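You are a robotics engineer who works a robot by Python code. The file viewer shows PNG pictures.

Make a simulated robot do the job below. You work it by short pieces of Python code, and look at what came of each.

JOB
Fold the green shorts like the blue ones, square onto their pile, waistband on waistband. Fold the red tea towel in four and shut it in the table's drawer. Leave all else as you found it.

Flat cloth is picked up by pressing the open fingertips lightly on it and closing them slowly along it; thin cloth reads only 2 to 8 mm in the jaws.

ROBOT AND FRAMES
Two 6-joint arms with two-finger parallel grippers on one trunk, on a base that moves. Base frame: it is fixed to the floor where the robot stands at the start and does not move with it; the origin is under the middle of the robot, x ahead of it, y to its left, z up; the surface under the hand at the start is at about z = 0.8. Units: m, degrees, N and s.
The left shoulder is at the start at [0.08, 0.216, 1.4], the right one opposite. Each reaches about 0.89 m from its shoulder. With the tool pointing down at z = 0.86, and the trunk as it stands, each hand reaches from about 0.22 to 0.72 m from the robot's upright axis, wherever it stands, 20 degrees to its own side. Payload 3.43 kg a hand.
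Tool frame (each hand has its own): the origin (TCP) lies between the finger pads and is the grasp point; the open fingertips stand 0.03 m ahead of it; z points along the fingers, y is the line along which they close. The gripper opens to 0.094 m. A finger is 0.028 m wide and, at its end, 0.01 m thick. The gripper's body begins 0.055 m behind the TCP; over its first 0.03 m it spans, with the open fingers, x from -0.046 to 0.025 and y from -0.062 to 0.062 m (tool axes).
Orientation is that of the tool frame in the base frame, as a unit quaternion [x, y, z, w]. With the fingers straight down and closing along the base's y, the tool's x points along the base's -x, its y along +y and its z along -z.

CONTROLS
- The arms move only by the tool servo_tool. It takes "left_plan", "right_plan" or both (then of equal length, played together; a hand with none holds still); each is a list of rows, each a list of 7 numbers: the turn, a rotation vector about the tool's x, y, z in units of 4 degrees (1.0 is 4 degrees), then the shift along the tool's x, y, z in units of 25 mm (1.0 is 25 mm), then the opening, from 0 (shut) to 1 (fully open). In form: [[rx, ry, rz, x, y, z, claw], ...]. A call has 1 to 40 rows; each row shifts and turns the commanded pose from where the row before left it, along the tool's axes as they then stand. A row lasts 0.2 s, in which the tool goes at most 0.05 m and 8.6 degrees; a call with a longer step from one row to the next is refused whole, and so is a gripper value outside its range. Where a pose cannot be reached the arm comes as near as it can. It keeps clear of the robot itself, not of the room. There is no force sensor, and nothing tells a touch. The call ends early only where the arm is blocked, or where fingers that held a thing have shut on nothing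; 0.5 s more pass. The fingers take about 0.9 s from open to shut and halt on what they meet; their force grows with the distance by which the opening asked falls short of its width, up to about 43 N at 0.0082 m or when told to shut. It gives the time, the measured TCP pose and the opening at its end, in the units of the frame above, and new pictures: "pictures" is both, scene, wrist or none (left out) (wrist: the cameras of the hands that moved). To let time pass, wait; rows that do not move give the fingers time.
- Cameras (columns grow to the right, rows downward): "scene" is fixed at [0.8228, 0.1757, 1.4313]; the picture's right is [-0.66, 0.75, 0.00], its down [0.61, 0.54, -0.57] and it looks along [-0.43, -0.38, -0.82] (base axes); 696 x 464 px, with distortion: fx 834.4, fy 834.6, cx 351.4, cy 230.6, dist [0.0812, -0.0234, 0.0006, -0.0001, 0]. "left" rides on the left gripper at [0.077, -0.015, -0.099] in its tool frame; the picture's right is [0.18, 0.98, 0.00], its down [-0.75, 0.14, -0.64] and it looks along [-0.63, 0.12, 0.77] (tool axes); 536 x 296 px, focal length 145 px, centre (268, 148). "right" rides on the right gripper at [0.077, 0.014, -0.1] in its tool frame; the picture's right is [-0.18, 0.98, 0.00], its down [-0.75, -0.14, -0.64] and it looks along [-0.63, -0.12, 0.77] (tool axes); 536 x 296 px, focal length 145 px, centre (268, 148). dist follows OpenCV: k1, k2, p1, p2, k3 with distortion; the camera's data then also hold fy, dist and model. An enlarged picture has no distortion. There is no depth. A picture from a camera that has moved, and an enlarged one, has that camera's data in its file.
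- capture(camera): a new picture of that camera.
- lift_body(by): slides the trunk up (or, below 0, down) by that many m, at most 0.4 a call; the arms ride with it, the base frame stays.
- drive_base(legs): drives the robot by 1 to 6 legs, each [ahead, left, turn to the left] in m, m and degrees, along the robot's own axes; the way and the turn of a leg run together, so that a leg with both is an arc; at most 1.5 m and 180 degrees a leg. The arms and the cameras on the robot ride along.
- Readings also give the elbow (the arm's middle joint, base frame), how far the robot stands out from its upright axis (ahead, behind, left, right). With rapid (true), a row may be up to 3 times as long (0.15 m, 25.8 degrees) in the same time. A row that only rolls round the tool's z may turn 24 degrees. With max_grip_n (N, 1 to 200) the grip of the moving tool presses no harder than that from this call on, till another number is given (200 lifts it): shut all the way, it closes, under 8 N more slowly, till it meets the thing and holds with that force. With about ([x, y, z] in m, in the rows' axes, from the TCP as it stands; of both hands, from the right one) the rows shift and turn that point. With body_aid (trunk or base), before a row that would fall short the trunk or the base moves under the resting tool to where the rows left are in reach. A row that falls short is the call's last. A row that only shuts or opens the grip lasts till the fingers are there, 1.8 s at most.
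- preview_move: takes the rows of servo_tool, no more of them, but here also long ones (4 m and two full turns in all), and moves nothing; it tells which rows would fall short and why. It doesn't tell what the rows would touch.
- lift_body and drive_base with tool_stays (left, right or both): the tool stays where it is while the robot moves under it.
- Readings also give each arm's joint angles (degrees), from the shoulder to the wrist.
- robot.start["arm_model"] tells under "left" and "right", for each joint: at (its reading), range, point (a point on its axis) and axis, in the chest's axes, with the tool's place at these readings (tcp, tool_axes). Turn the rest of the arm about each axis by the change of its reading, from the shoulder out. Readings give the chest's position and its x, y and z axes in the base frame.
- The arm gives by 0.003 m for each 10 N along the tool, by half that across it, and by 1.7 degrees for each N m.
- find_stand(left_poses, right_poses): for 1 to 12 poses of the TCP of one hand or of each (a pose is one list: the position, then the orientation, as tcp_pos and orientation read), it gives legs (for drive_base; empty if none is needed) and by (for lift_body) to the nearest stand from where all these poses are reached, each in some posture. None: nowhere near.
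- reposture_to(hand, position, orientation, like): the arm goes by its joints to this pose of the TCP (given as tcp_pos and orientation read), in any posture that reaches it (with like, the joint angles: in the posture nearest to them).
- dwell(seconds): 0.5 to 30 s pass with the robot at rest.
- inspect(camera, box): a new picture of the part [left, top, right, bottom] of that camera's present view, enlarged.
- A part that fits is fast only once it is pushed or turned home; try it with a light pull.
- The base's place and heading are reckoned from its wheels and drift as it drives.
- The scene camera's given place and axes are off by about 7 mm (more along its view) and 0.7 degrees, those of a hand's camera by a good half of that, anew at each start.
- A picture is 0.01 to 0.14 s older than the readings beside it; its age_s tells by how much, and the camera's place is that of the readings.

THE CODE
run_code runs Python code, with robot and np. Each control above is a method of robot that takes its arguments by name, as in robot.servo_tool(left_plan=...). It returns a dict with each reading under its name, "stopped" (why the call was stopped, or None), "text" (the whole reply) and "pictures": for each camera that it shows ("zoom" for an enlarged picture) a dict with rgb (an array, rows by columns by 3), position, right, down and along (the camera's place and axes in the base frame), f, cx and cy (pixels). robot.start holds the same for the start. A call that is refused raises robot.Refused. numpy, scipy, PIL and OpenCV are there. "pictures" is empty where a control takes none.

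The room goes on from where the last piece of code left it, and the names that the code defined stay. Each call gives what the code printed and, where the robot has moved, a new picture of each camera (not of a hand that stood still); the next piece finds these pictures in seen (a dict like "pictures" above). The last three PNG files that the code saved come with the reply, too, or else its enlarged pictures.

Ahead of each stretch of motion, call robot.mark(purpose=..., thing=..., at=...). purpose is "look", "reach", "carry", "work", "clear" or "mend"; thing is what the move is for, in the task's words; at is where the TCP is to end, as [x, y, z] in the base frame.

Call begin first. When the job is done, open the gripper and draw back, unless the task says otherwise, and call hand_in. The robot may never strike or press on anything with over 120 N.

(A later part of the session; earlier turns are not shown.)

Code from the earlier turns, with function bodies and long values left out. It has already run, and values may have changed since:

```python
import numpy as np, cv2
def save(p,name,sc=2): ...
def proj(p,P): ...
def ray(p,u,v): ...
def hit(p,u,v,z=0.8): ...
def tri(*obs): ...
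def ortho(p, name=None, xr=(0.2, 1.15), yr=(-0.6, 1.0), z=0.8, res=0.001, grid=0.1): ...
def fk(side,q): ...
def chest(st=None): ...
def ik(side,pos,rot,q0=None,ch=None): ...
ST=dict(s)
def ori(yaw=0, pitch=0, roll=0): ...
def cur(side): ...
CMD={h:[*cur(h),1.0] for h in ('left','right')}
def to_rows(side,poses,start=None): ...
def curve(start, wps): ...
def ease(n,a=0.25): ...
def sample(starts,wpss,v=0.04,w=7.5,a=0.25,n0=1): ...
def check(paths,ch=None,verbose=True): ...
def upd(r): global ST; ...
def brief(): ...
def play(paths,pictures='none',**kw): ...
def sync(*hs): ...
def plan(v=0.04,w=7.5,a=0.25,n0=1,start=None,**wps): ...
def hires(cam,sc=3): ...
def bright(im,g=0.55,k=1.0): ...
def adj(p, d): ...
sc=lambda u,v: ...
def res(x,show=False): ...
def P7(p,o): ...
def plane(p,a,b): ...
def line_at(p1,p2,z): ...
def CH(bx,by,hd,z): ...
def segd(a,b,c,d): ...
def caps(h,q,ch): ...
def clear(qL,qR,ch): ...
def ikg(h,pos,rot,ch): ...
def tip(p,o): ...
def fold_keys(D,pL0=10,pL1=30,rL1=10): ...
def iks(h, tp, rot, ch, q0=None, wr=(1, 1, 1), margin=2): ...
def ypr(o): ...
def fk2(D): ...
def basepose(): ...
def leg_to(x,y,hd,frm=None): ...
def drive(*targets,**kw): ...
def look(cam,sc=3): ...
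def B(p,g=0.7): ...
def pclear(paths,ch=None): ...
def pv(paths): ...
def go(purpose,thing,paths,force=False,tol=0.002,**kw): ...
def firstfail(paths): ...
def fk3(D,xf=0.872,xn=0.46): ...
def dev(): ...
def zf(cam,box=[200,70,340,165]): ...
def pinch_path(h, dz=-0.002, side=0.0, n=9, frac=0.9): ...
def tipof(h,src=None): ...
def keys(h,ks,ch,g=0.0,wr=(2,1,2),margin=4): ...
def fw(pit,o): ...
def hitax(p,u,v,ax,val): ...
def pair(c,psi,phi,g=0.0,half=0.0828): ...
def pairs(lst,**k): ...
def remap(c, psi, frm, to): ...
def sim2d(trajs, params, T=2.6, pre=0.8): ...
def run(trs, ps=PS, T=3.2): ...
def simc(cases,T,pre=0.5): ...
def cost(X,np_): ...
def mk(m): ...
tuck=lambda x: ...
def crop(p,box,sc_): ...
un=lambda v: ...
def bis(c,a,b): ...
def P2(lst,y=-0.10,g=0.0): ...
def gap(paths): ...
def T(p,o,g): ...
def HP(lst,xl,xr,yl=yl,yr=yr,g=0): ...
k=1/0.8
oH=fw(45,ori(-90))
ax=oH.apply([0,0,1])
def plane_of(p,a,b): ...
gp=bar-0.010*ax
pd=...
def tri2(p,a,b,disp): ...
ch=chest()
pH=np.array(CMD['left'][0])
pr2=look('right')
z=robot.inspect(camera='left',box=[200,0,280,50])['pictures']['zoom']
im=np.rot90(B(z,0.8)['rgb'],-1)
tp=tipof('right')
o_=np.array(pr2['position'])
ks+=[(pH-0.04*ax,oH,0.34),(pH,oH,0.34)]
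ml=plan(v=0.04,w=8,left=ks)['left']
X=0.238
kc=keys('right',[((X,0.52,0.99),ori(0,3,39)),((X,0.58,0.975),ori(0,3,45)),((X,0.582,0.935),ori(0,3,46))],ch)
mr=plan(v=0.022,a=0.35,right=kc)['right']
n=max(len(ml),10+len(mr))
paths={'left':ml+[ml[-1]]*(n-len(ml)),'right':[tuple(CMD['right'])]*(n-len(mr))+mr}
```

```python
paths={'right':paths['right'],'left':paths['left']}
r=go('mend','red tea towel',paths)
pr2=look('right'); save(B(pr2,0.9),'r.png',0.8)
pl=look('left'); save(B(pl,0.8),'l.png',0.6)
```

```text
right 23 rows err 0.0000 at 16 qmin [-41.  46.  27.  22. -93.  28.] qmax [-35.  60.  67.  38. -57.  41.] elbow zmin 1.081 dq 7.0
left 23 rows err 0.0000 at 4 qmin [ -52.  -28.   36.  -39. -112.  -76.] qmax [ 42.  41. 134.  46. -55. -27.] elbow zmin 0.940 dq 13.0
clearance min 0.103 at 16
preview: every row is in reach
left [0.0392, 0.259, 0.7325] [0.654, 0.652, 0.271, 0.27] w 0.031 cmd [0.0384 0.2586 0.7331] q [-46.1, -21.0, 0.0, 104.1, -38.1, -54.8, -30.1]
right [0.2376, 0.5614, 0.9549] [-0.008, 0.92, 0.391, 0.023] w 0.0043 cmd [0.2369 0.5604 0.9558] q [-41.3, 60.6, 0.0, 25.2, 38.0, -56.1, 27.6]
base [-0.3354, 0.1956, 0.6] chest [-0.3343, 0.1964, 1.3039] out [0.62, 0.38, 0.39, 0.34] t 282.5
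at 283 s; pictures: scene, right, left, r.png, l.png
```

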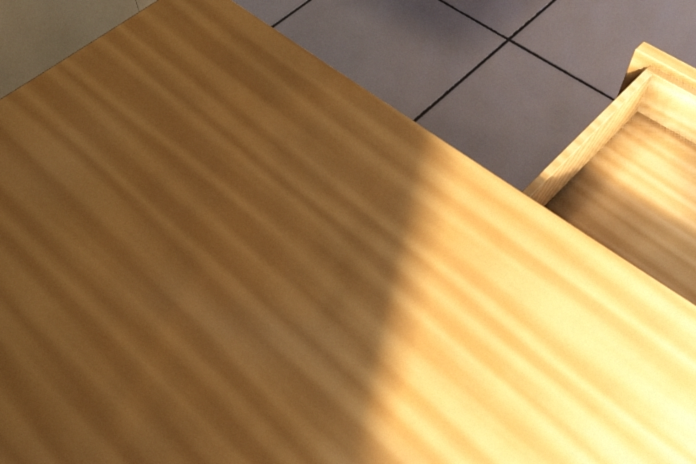

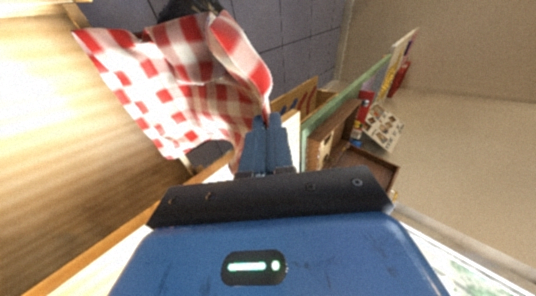

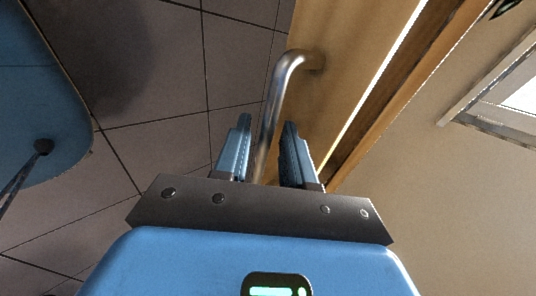

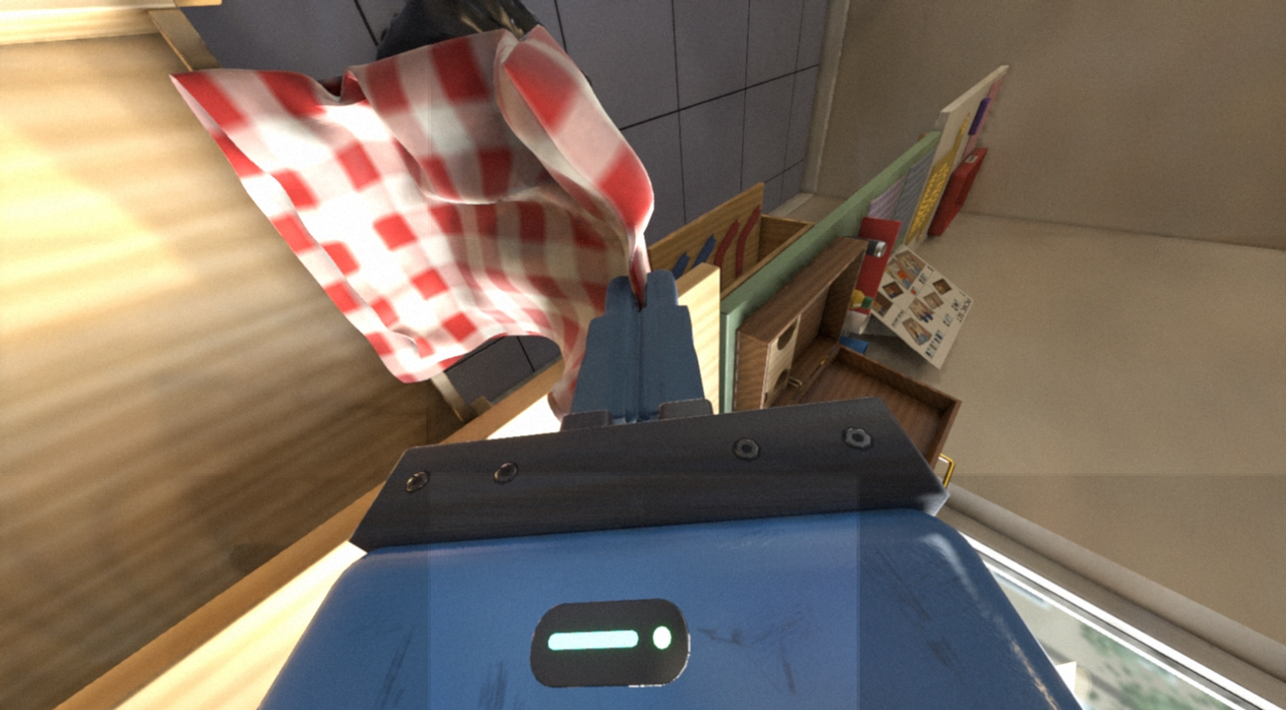

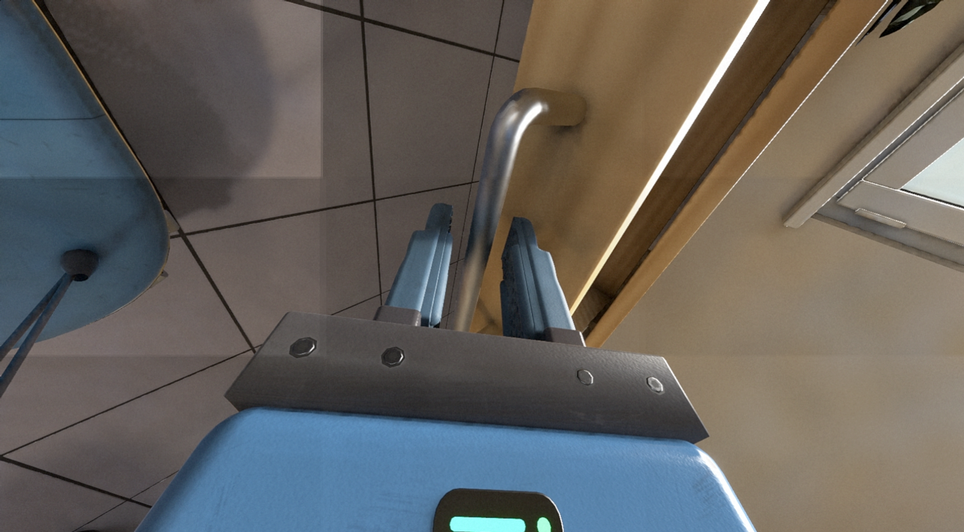

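```python
for uv in((175,76),(240,172),(300,250),(385,360),(405,380),(440,372)):
    Q=hit(pr2,uv[0]*k,uv[1]*k,0.768); print(uv,Q.round(3),np.linalg.norm(Q-tipof('right')).round(3))
print('rim',hit(pr2,185*k,45*k,0.762).round(3),hit(pr2,452*k,398*k,0.762).round(3))
z=robot.inspect(camera='right',box=[135,115,215,175])['pictures']['zoom']; save(B(z,1.1),'z.png',2.2)
```

```text
(175, 76) [0.138 0.494 0.768] 0.213
(240, 172) [0.173 0.49  0.768] 0.201
(300, 250) [0.211 0.488 0.768] 0.193
(385, 360) [0.289 0.484 0.768] 0.2
(405, 380) [0.309 0.486 0.768] 0.206
(440, 372) [0.318 0.507 0.768] 0.2
rim [0.129 0.504 0.762] [0.349 0.502 0.762]
at 283 s; pictures: z.png
```

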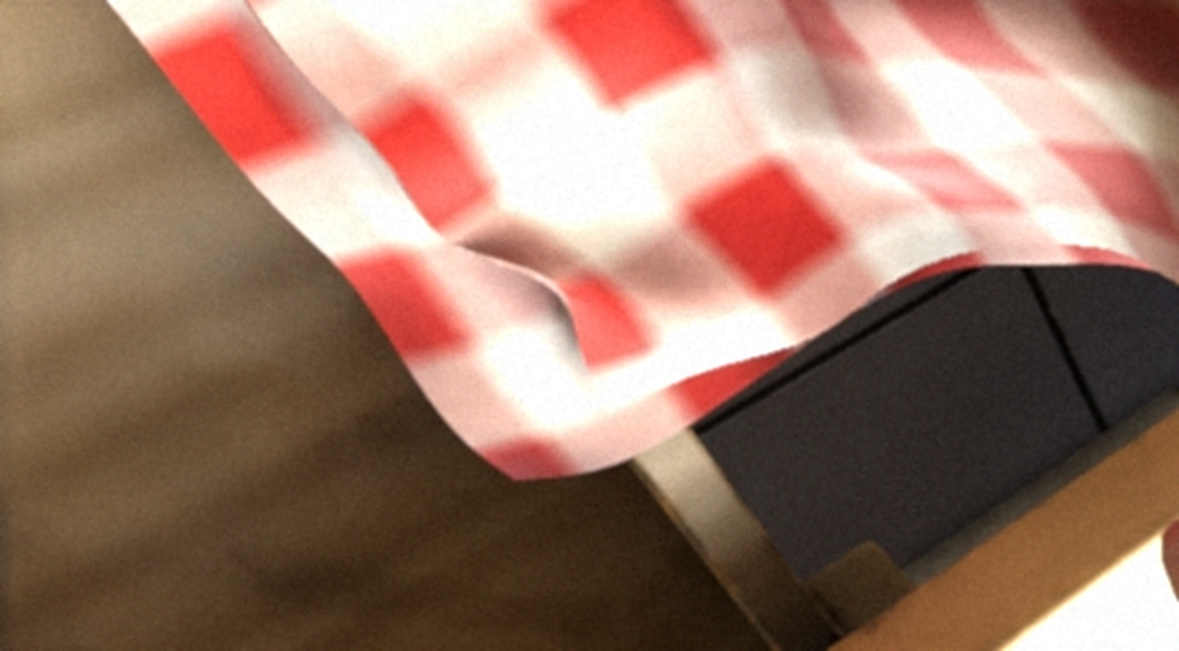

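```python
kc=keys('right',[((X,0.59,0.985),ori(0,3,46)),((X,0.598,1.02),ori(0,3,46))],ch)
a=plan(v=0.025,a=0.35,right=kc)['right']
kc=keys('right',[((X,0.598,0.985),ori(0,3,48)),((X,0.59,0.94),ori(0,3,50))],ch)
b=plan(v=0.02,a=0.35,start={'left':CMD['left'],'right':list(a[-1])},right=kc)['right']
r=go('mend','red tea towel',{'right':a+[a[-1]]*2+b})
pr2=look('right'); save(B(pr2,0.9),'r.png',0.8)
```

```text
right [0.238 0.59  0.985] [ 0  3 46] [-42.  60.  35.  34. -63.  34.] 0.0
  right [0.238 0.598 1.02 ] [ 0  3 46] [-42.  62.  37.  33. -66.  37.] 0.0
  right [0.238 0.598 0.985] [ 0  3 48] [-42.  61.  32.  37. -61.  32.] 0.0
  right [0.238 0.59  0.94 ] [ 0  3 50] [-41.  60.  25.  43. -54.  24.] 0.0
right 13 rows err 0.0000 at 3 qmin [-42.  59.  26.  33. -67.  24.] qmax [-41.  62.  37.  43. -54.  37.] elbow zmin 1.151 dq 4.0
clearance min 0.188 at 12
preview: every row is in reach
left [0.0387, 0.2592, 0.7327] [0.654, 0.652, 0.271, 0.27] w 0.031 cmd [0.0384 0.2586 0.7331] q [-46.2, -21.0, 0.0, 104.2, -38.1, -54.9, -30.1]
right [0.2382, 0.5677, 0.9585] [-0.013, 0.907, 0.42, 0.024] w 0.0043 cmd [0.237  0.567  0.9593] q [-41.0, 61.0, 0.0, 23.0, 43.1, -53.5, 23.1]
base [-0.3354, 0.1956, 0.6] chest [-0.3346, 0.1966, 1.3039] out [0.62, 0.38, 0.4, 0.34] t 286.0
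at 287 s; pictures: scene, right, r.png
```

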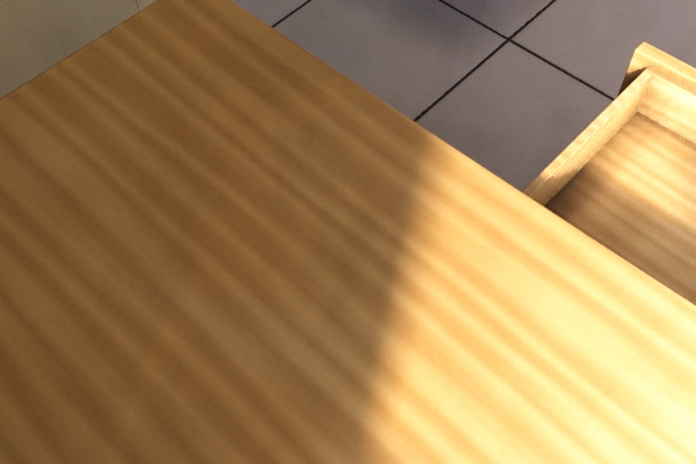

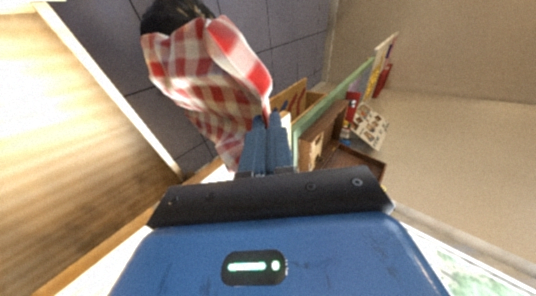

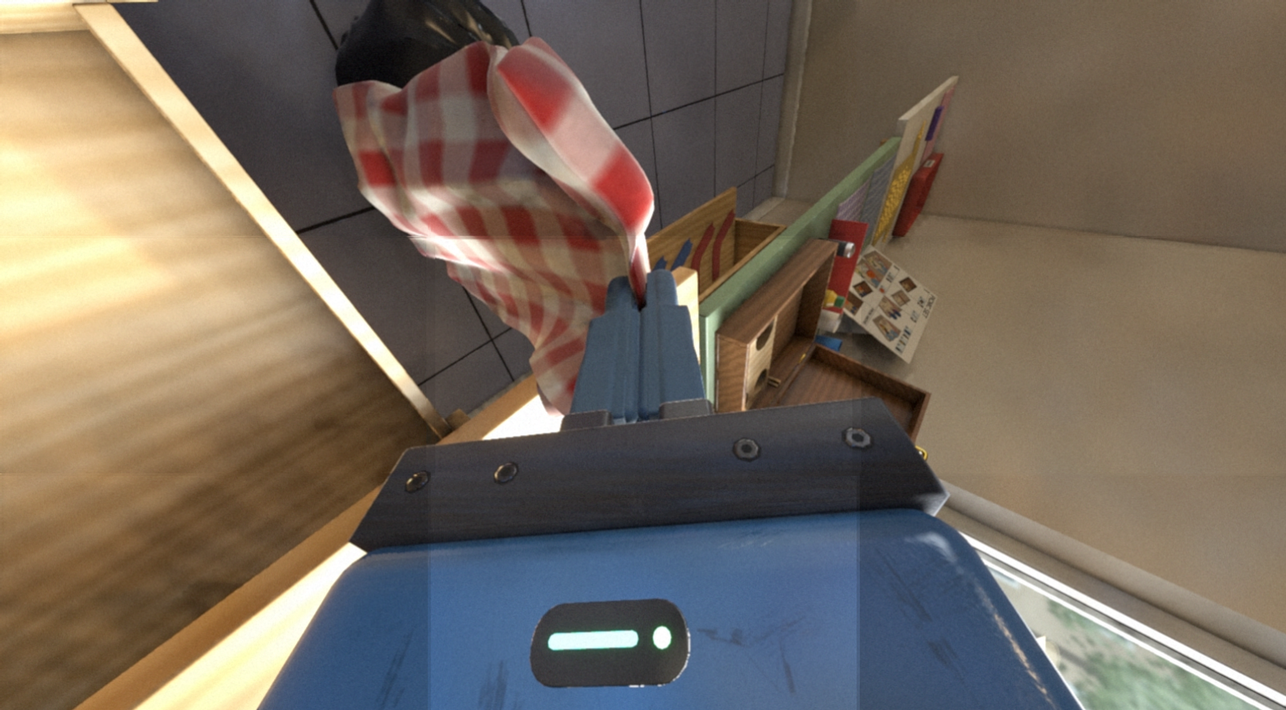

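```python
X=0.243
kd=keys('right',[((0.241,0.53,0.905),ori(0,2,50)),((X,0.44,0.88),ori(0,1,50)),((X,0.35,0.858),ori(0,0,50)),((X,0.285,0.825),ori(0,0,51)),((X,0.232,0.775),ori(0,0,52)),((X,0.195,0.738),ori(0,0,53))],ch)
lay=plan(v=0.022,right=kd)
r=go('carry','red tea towel',lay)
pr2=look('right'); save(B(pr2,1.0),'r.png',0.8)
ortho(B(pr2,1.0),'or.png',xr=(0.1,0.4),yr=(0.1,0.55),z=0.706,res=0.0004,grid=0.05)
```

```text
right [0.241 0.53  0.905] [ 0  2 50] [-36.  48.  43.  43. -62.  25.] 0.0
  right [0.243 0.44  0.88 ] [ 0  1 50] [-29.  37.  59.  44. -71.  24.] 0.0
  right [0.243 0.35  0.858] [ 0  0 50] [-20.  29.  68.  47. -79.  19.] 0.0
  right [0.243 0.285 0.825] [ 0  0 51] [-13.  26.  67.  50. -81.  11.] 0.0
  right [0.243 0.232 0.775] [ 0  0 52] [ -7.  25.  58.  52. -80.  -0.] 0.0
  right [0.243 0.195 0.738] [ 0  0 53] [ -2.  27.  47.  54. -78. -11.] 0.0
right 26 rows err 0.0000 at 0 qmin [-41.  25.  28.  42. -81. -11.] qmax [ -2.  58.  68.  55. -55.  25.] elbow zmin 0.992 dq 4.0
clearance min 0.125 at 9
preview: every row is in reach
left [0.0388, 0.2591, 0.7326] [0.655, 0.652, 0.271, 0.269] w 0.031 cmd [0.0384 0.2586 0.7331] q [-46.2, -21.0, 0.0, 104.2, -38.1, -54.9, -30.1]
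right [0.244, 0.1721, 0.7551] [0.001, 0.896, 0.445, -0.002] w 0.004 cmd [0.243  0.171  0.7561] q [-2.6, 27.8, 0.0, 46.5, 54.3, -78.3, -10.7]
base [-0.3354, 0.1956, 0.6] chest [-0.3345, 0.1963, 1.3039] out [0.62, 0.38, 0.36, 0.34] t 294.3
at 294 s; pictures: scene, right, r.png, or.png
```

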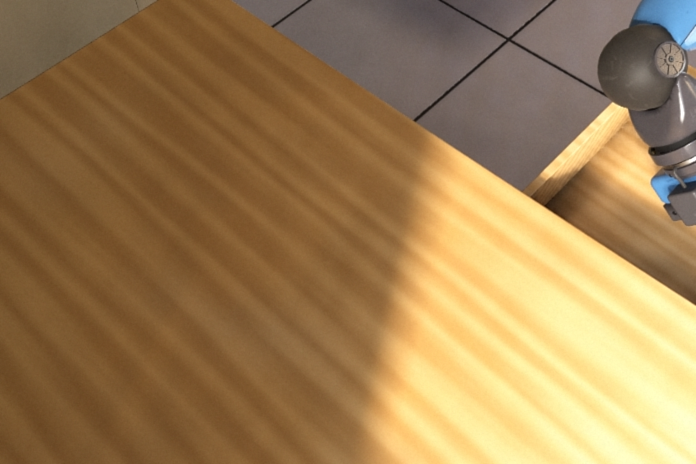

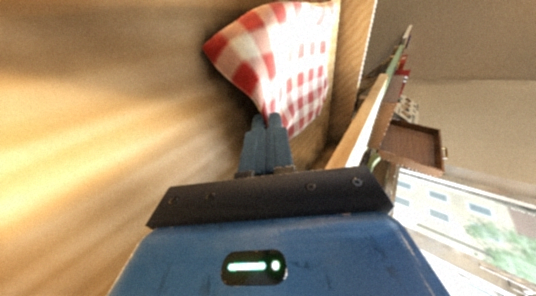

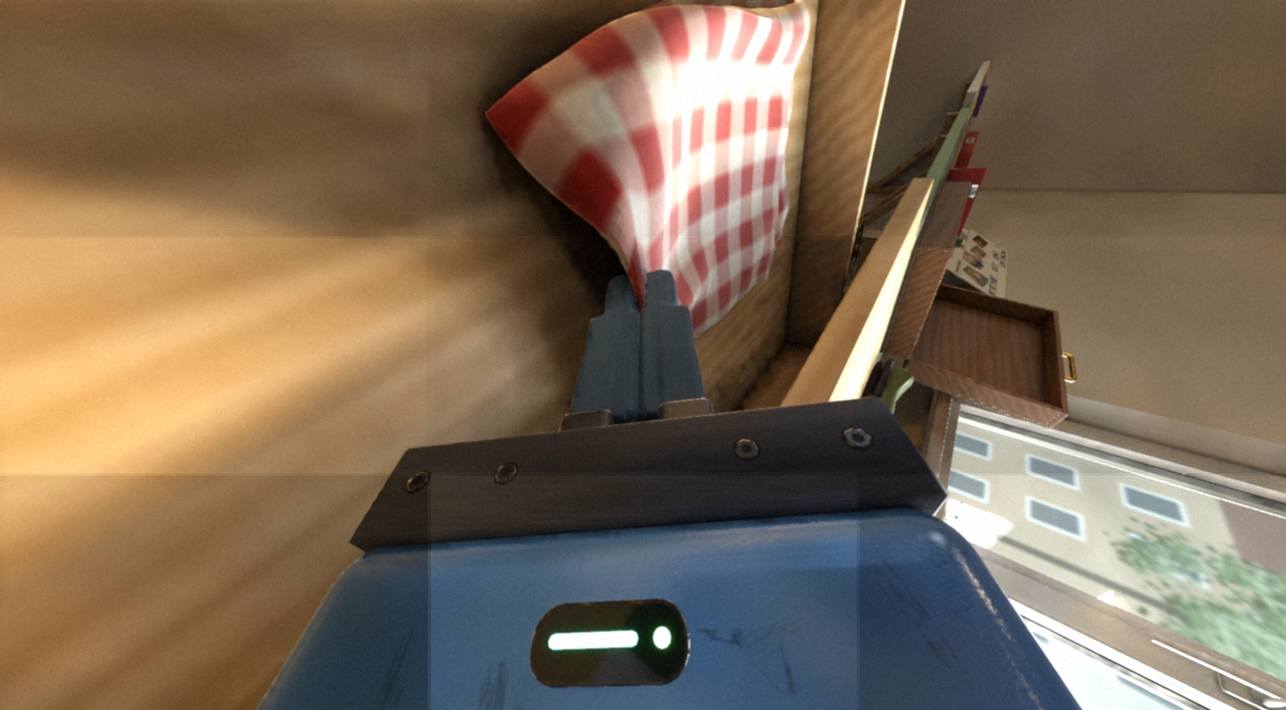

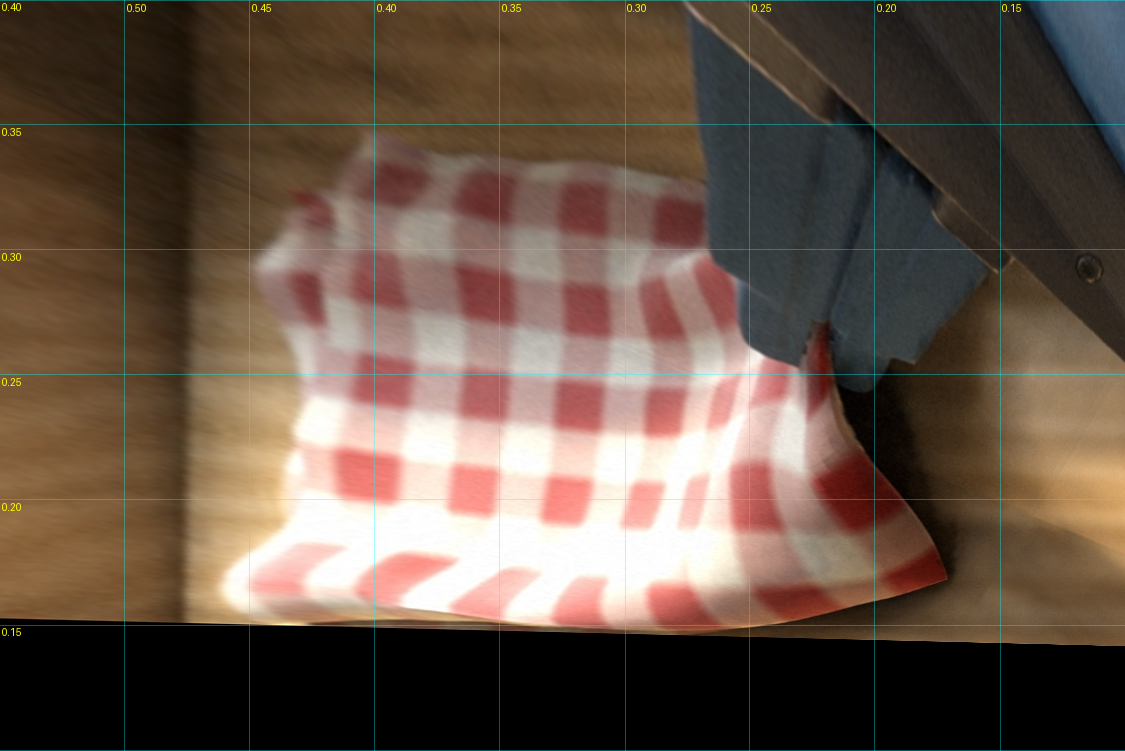

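```python
oR=ori(0,0,53); axr=oR.apply([0,0,1]); t0=np.array([X,0.178,0.7195])
path=[T((X,0.189,0.731),oR,0),T((X,0.182,0.723),oR,0),T(t0,oR,0.0),T(t0,oR,0.25),T(t0-0.008*axr+[0,-0.003,-0.002],oR,0.25),T(t0-0.02*axr+[0,-0.008,-0.005],oR,0.25),T(t0-0.035*axr+[0,-0.012,-0.005],oR,0.25),T(t0-0.055*axr+[0,-0.012,0.0],oR,0.25)]
mv=plan(v=0.035,start={'left':CMD['left'],'right':list(path[-1])},right=[T((X,0.14,0.81),ori(0,0,38),0.25),T((X+0.005,0.27,0.89),ori(0,0,14),0.25)])
r=go('clear','red tea towel',{'right':path+mv['right']})
pr2=look('right'); save(B(pr2,1.0),'r.png',0.8)
ortho(B(pr2,1.0),'or.png',xr=(0.1,0.4),yr=(0.1,0.55),z=0.706,res=0.0004,grid=0.05)
```

```text
right 18 rows err 0.0000 at 16 qmin [ -24.   23.   40.   13. -106.  -16.] qmax [  6.  36.  82.  55. -77.  29.] elbow zmin 0.985 dq 8.0
clearance min 0.140 at 17
preview: every row is in reach
left [0.0388, 0.259, 0.7324] [0.654, 0.652, 0.272, 0.27] w 0.031 cmd [0.0384 0.2586 0.7331] q [-46.2, -21.0, 0.0, 104.1, -38.1, -54.9, -30.1]
right [0.2491, 0.2642, 0.9181] [0.001, 0.993, 0.121, -0.001] w 0.023 cmd [0.248  0.2627 0.9191] q [-24.3, 36.4, 0.0, 75.4, 13.2, -105.4, 29.3]
base [-0.3354, 0.1956, 0.6] chest [-0.3347, 0.1965, 1.3039] out [0.64, 0.38, 0.36, 0.34] t 298.8
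at 299 s; pictures: scene, right, r.png, or.png
```

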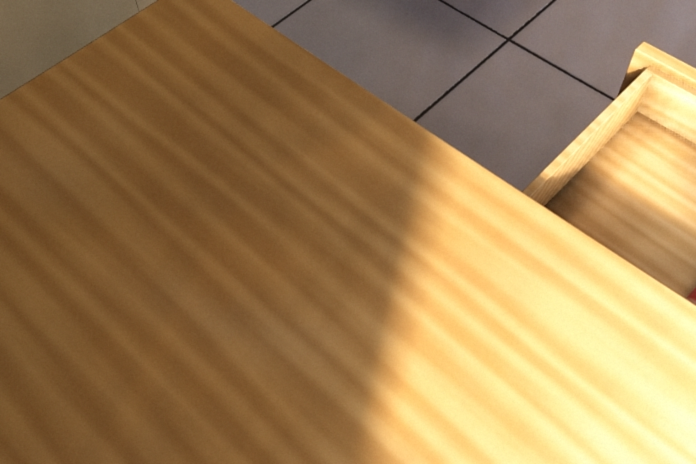

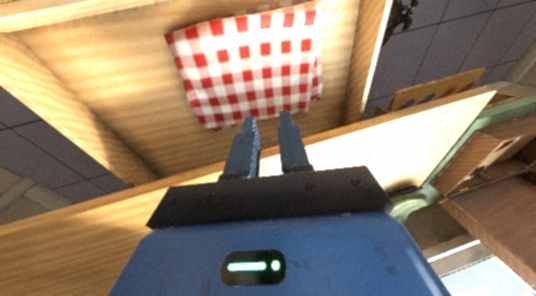

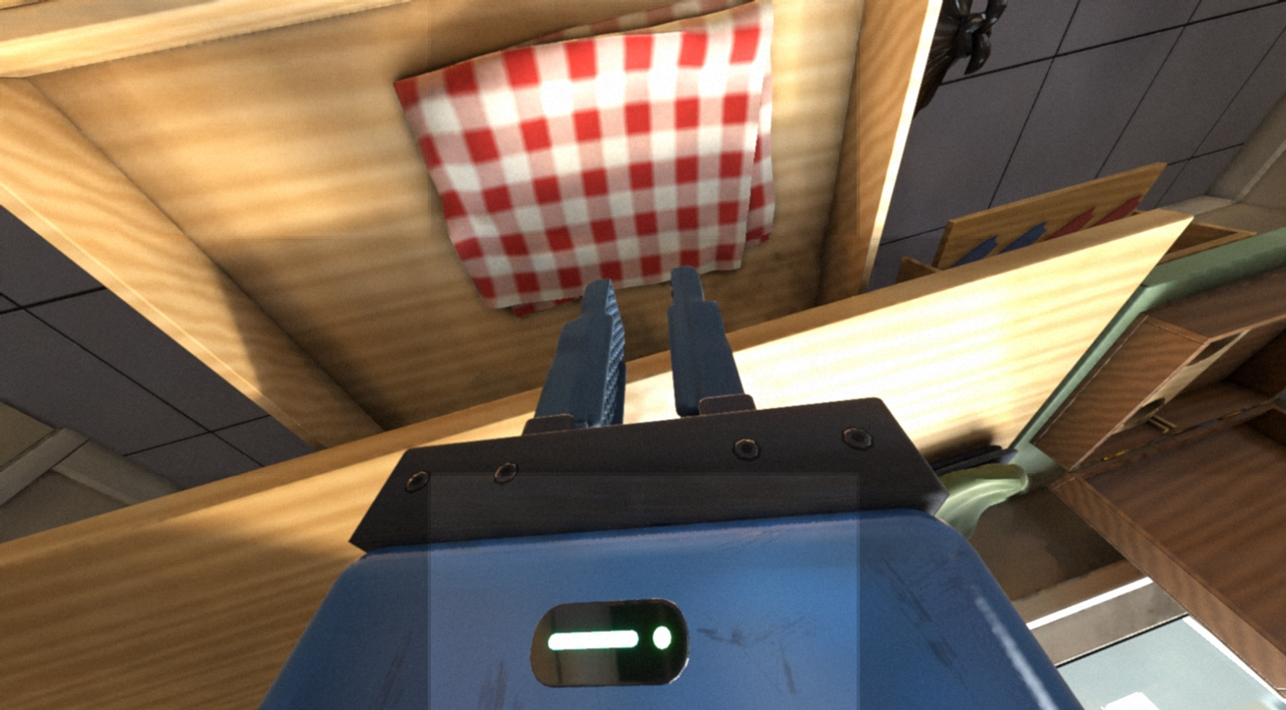

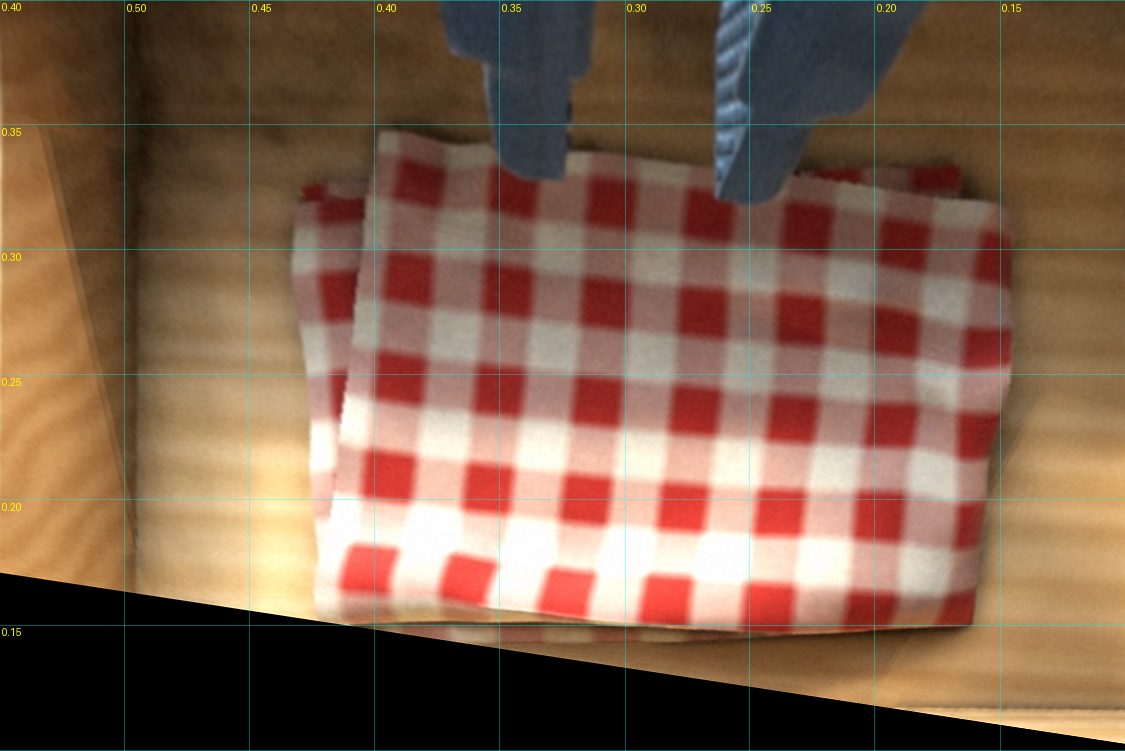

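```python
z=robot.inspect(camera='right',box=[280,65,340,120])['pictures']['zoom']; save(B(z,0.75),'z.png',2.2)
z=robot.inspect(camera='right',box=[255,0,335,50])['pictures']['zoom']; save(B(z,1.0),'z2.png',2.0)
```

```text
at 299 s; pictures: z.png, z2.png
```

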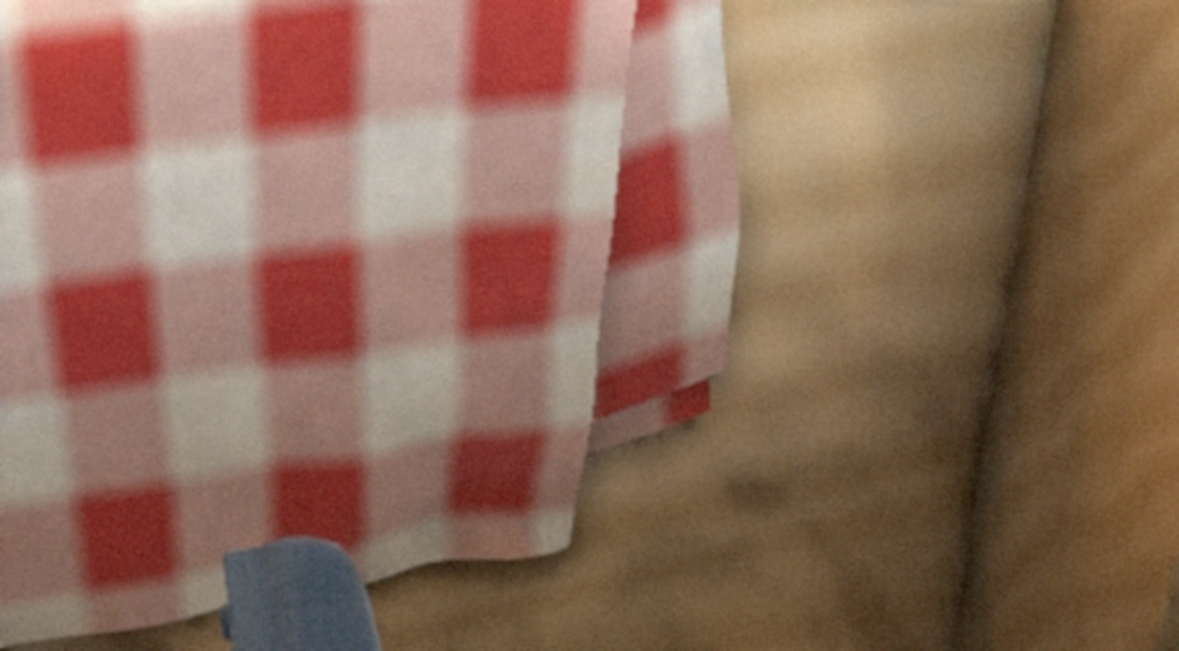

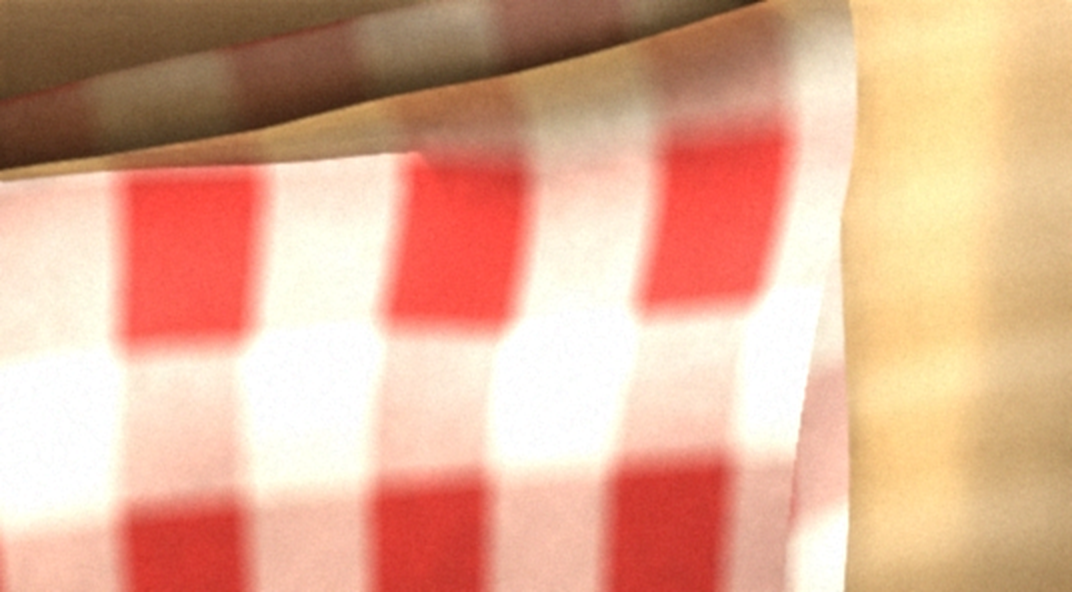

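```python
kr=keys('right',[((0.22,0.08,0.90),ori(0,14,4)),((0.16,-0.12,0.89),ori(0,18,0))],ch,g=1.0)
kr[0]=(kr[0][0],kr[0][1],0.6)
mr=plan(v=0.04,a=0.3,right=kr)['right']
st={'left':[pH,oH,0.115],'right':CMD['right']}
push=plan(v=0.024,a=0.3,start=st,left=[(gp+0.012*pd,oH,0.115)])['left']
ml=[(pH,oH,0.22),(pH,oH,0.115),(pH,oH,0.115),(pH,oH,0.115),(pH,oH,0.115)]+push+[(gp+0.007*pd,oH,0.115),(gp+0.002*pd,oH,0.115),(gp-0.002*pd,oH,0.115)]
n=max(len(ml),len(mr))
paths={'left':ml+[ml[-1]]*(n-len(ml)),'right':mr+[mr[-1]]*(n-len(mr))}
r=go('work',"table's drawer",paths)
print(np.array(ST['left_tcp_pos'])-CMD['left'][0],np.array(ST['left_tcp_pos'])-gp)
pl=look('left'); save(B(pl,0.7),'l.png',0.8); pr=look('right'); save(B(pr,0.7),'r.png',0.8)
```

```text
right [0.22 0.08 0.9 ] [ 0 15  4] [ -11.   17.  109.    1. -111.   11.] 0.0
  right [ 0.16 -0.12  0.89] [ 0 18  0] [  17.    7.  121.    5. -110.  -14.] 0.0
left 24 rows err 0.0000 at 15 qmin [-46. -21.  53. -38. -55. -57.] qmax [-20.  24. 104. -23. -36. -30.] elbow zmin 0.940 dq 5.0
right 24 rows err 0.0000 at 3 qmin [ -23.    7.   79.    2. -112.  -14.] qmax [  17.   35.  121.   12. -107.   28.] elbow zmin 0.949 dq 6.0
clearance min 0.138 at 1
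preview: every row is in reach
left [0.3399, 0.256, 0.7317] [0.654, 0.654, 0.269, 0.268] w 0.012 cmd [0.3404 0.255  0.7331] q [-19.7, 23.5, 0.0, 53.2, -23.4, -35.9, -57.0]
right [0.1514, -0.119, 0.9176] [0.001, 0.988, 0.001, 0.155] w 0.094 cmd [ 0.1507 -0.12    0.9185] q [17.1, 7.1, 0.0, 120.4, 5.4, -110.3, -13.7]
base [-0.3354, 0.1956, 0.6] chest [-0.3348, 0.1966, 1.3039] out [0.71, 0.38, 0.36, 0.38] t 303.8
[-0.0005  0.001  -0.0014] [ 0.0015  0.001  -0.0014]
at 304 s; pictures: scene, right, left, l.png, r.png
```

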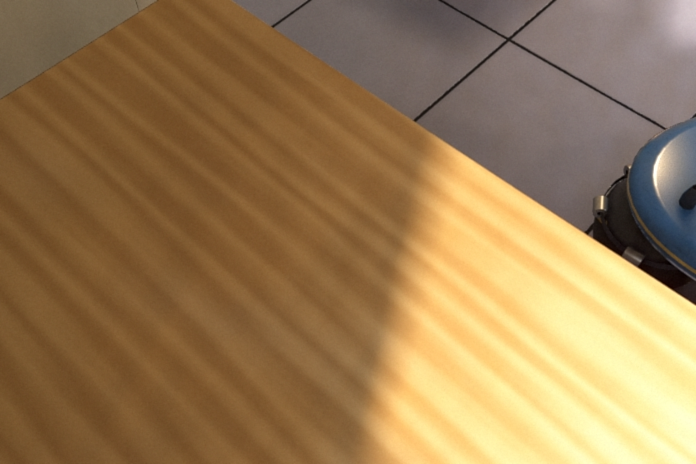

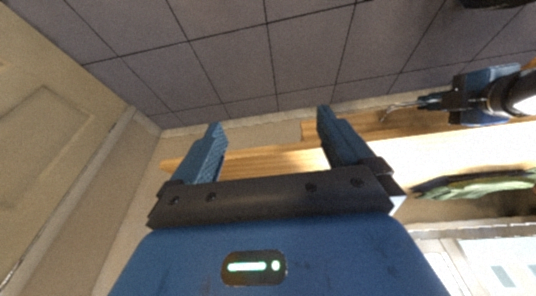

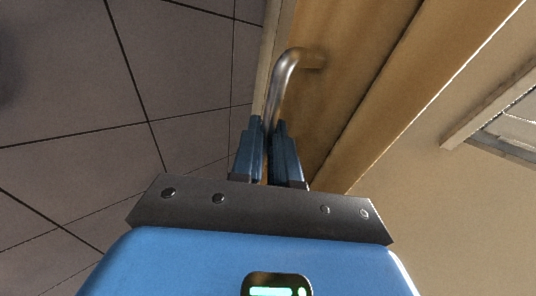

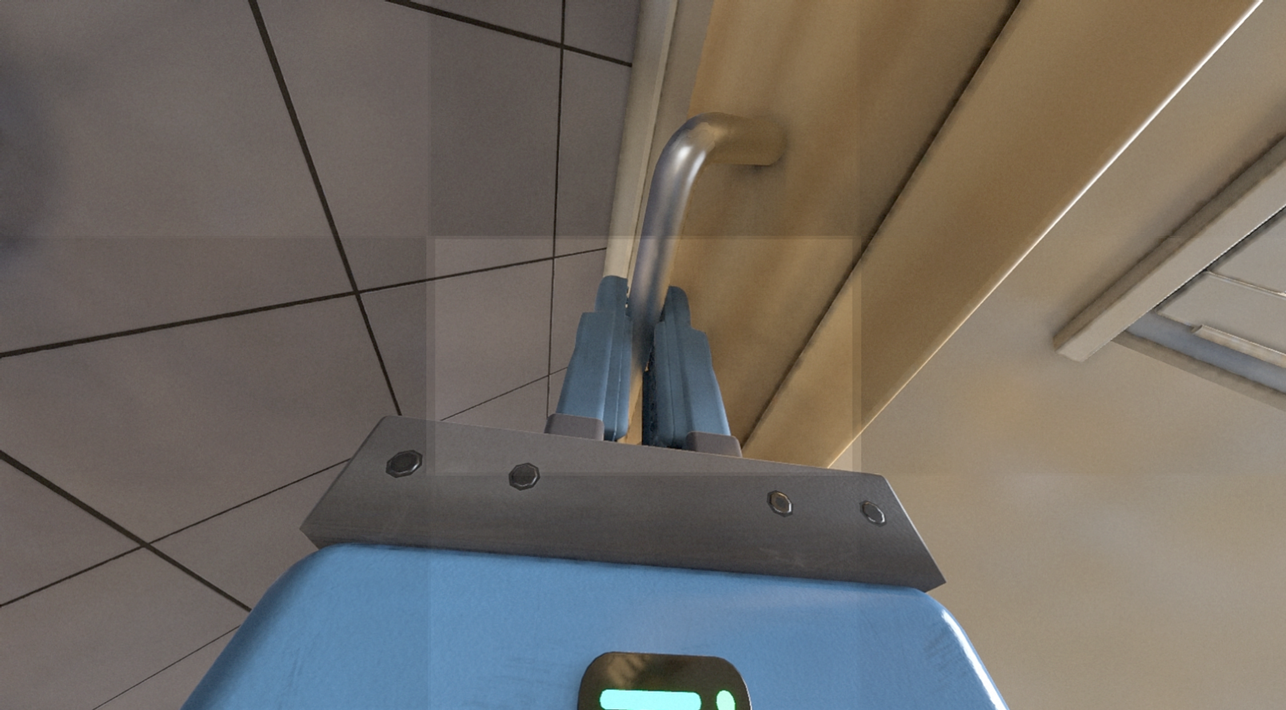

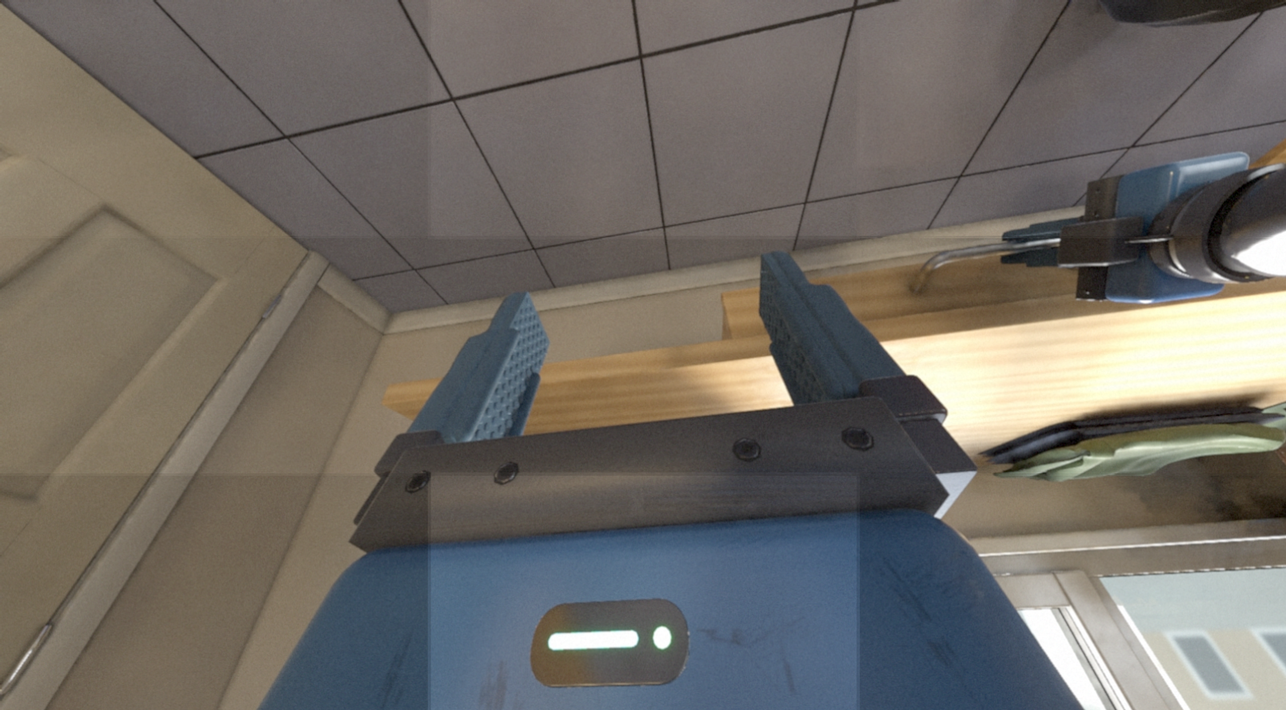

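```python
rel=[(gp,oH,0.33),(gp,oH,0.33),(gp-0.012*ax,oH,0.33),(gp-0.032*ax,oH,0.33)]
mv=plan(v=0.035,start={'left':list(rel[-1]),'right':CMD['right']},left=[(gp-0.08*ax,oH,0.5),((0.21,0.31,0.90),fw(40,ori(-80)),1.0)])
r=go('clear',"table's drawer",{'left':rel+mv['left']})
pl=look('left'); save(B(pl,0.8),'l.png',0.8); pr=look('right'); save(B(pr,0.8),'r.png',0.8)
uv=proj(pr,np.array([[0.3875,0.1591,0.7253],[0.3931,0.3235,0.7221]]))*0.8; print(uv)
```

```text
left 11 rows err 0.0000 at 0 qmin [-23.   2.  54. -23. -79. -65.] qmax [-18.  23. 115. -11. -36. -57.] elbow zmin 0.944 dq 9.0
clearance min 0.259 at 6
preview: every row is in reach
left [0.2096, 0.3097, 0.8997] [0.604, 0.72, 0.219, 0.261] w 0.094 cmd [0.21 0.31 0.9 ] q [-17.7, 2.4, 0.0, 115.2, -11.0, -79.2, -64.6]
right [0.1515, -0.1191, 0.9174] [0.001, 0.988, 0.001, 0.155] w 0.094 cmd [ 0.1507 -0.12    0.9185] q [17.1, 7.1, 0.0, 120.4, 5.4, -110.3, -13.8]
base [-0.3354, 0.1956, 0.6] chest [-0.3346, 0.1964, 1.3039] out [0.61, 0.38, 0.36, 0.38] t 306.5
[[ 915.7212  286.3525]
 [1073.5968  264.3175]]
at 306 s; pictures: scene, left, l.png, r.png
```

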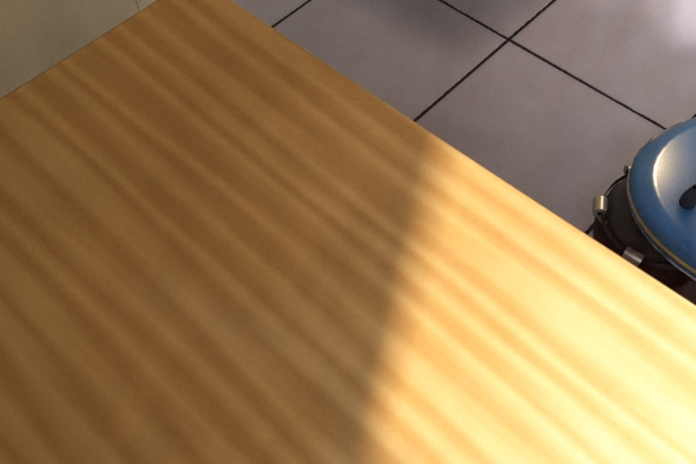

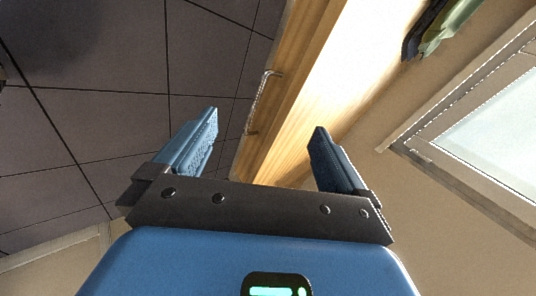

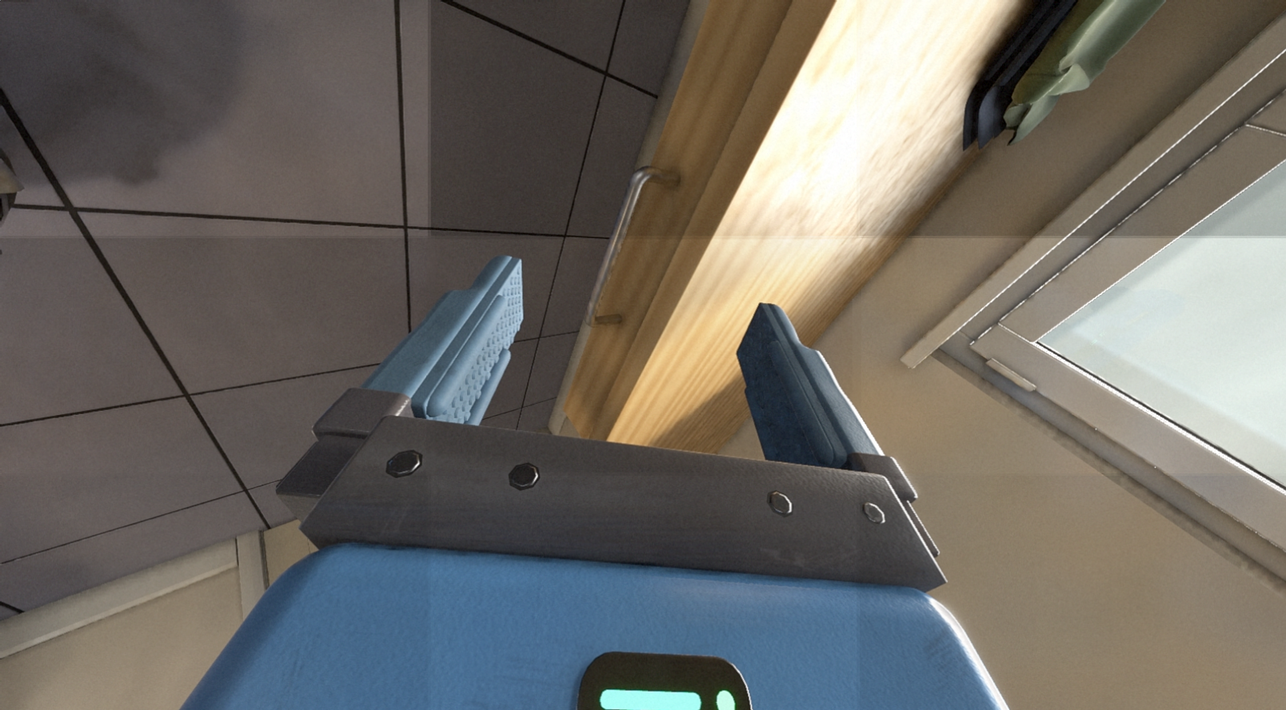

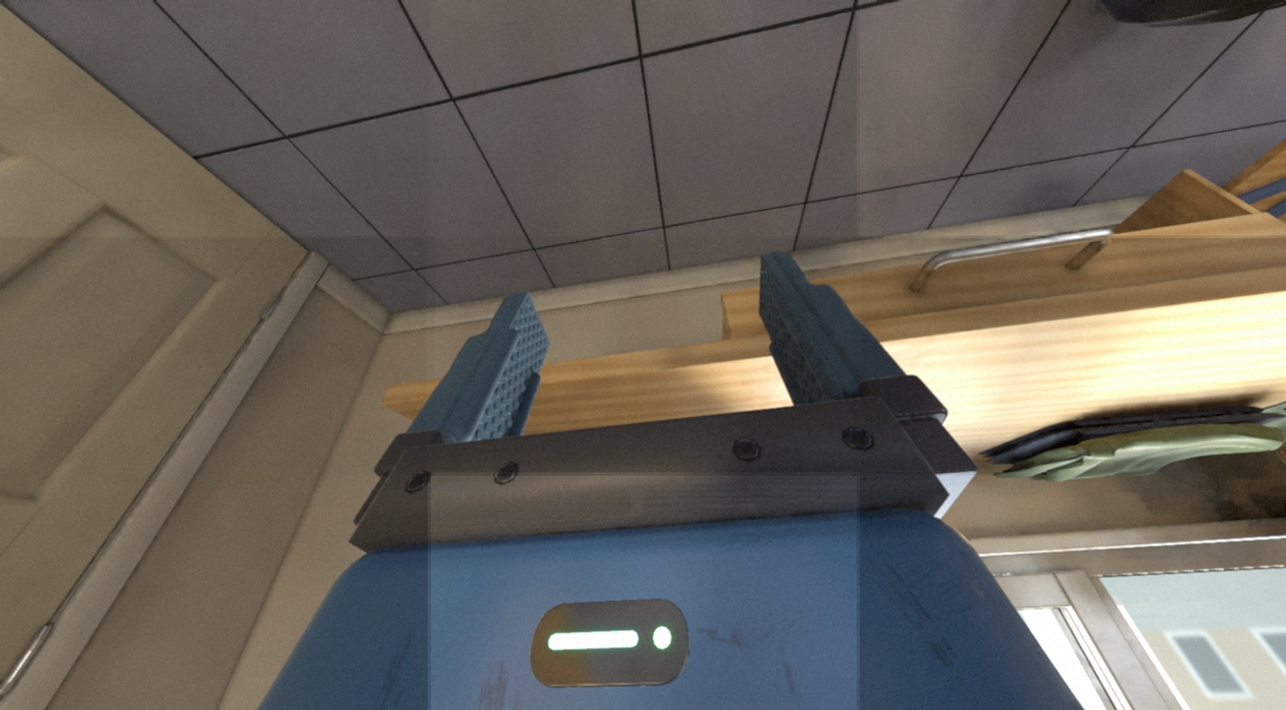

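Request:
hand_in()

```text
Handed in.
```

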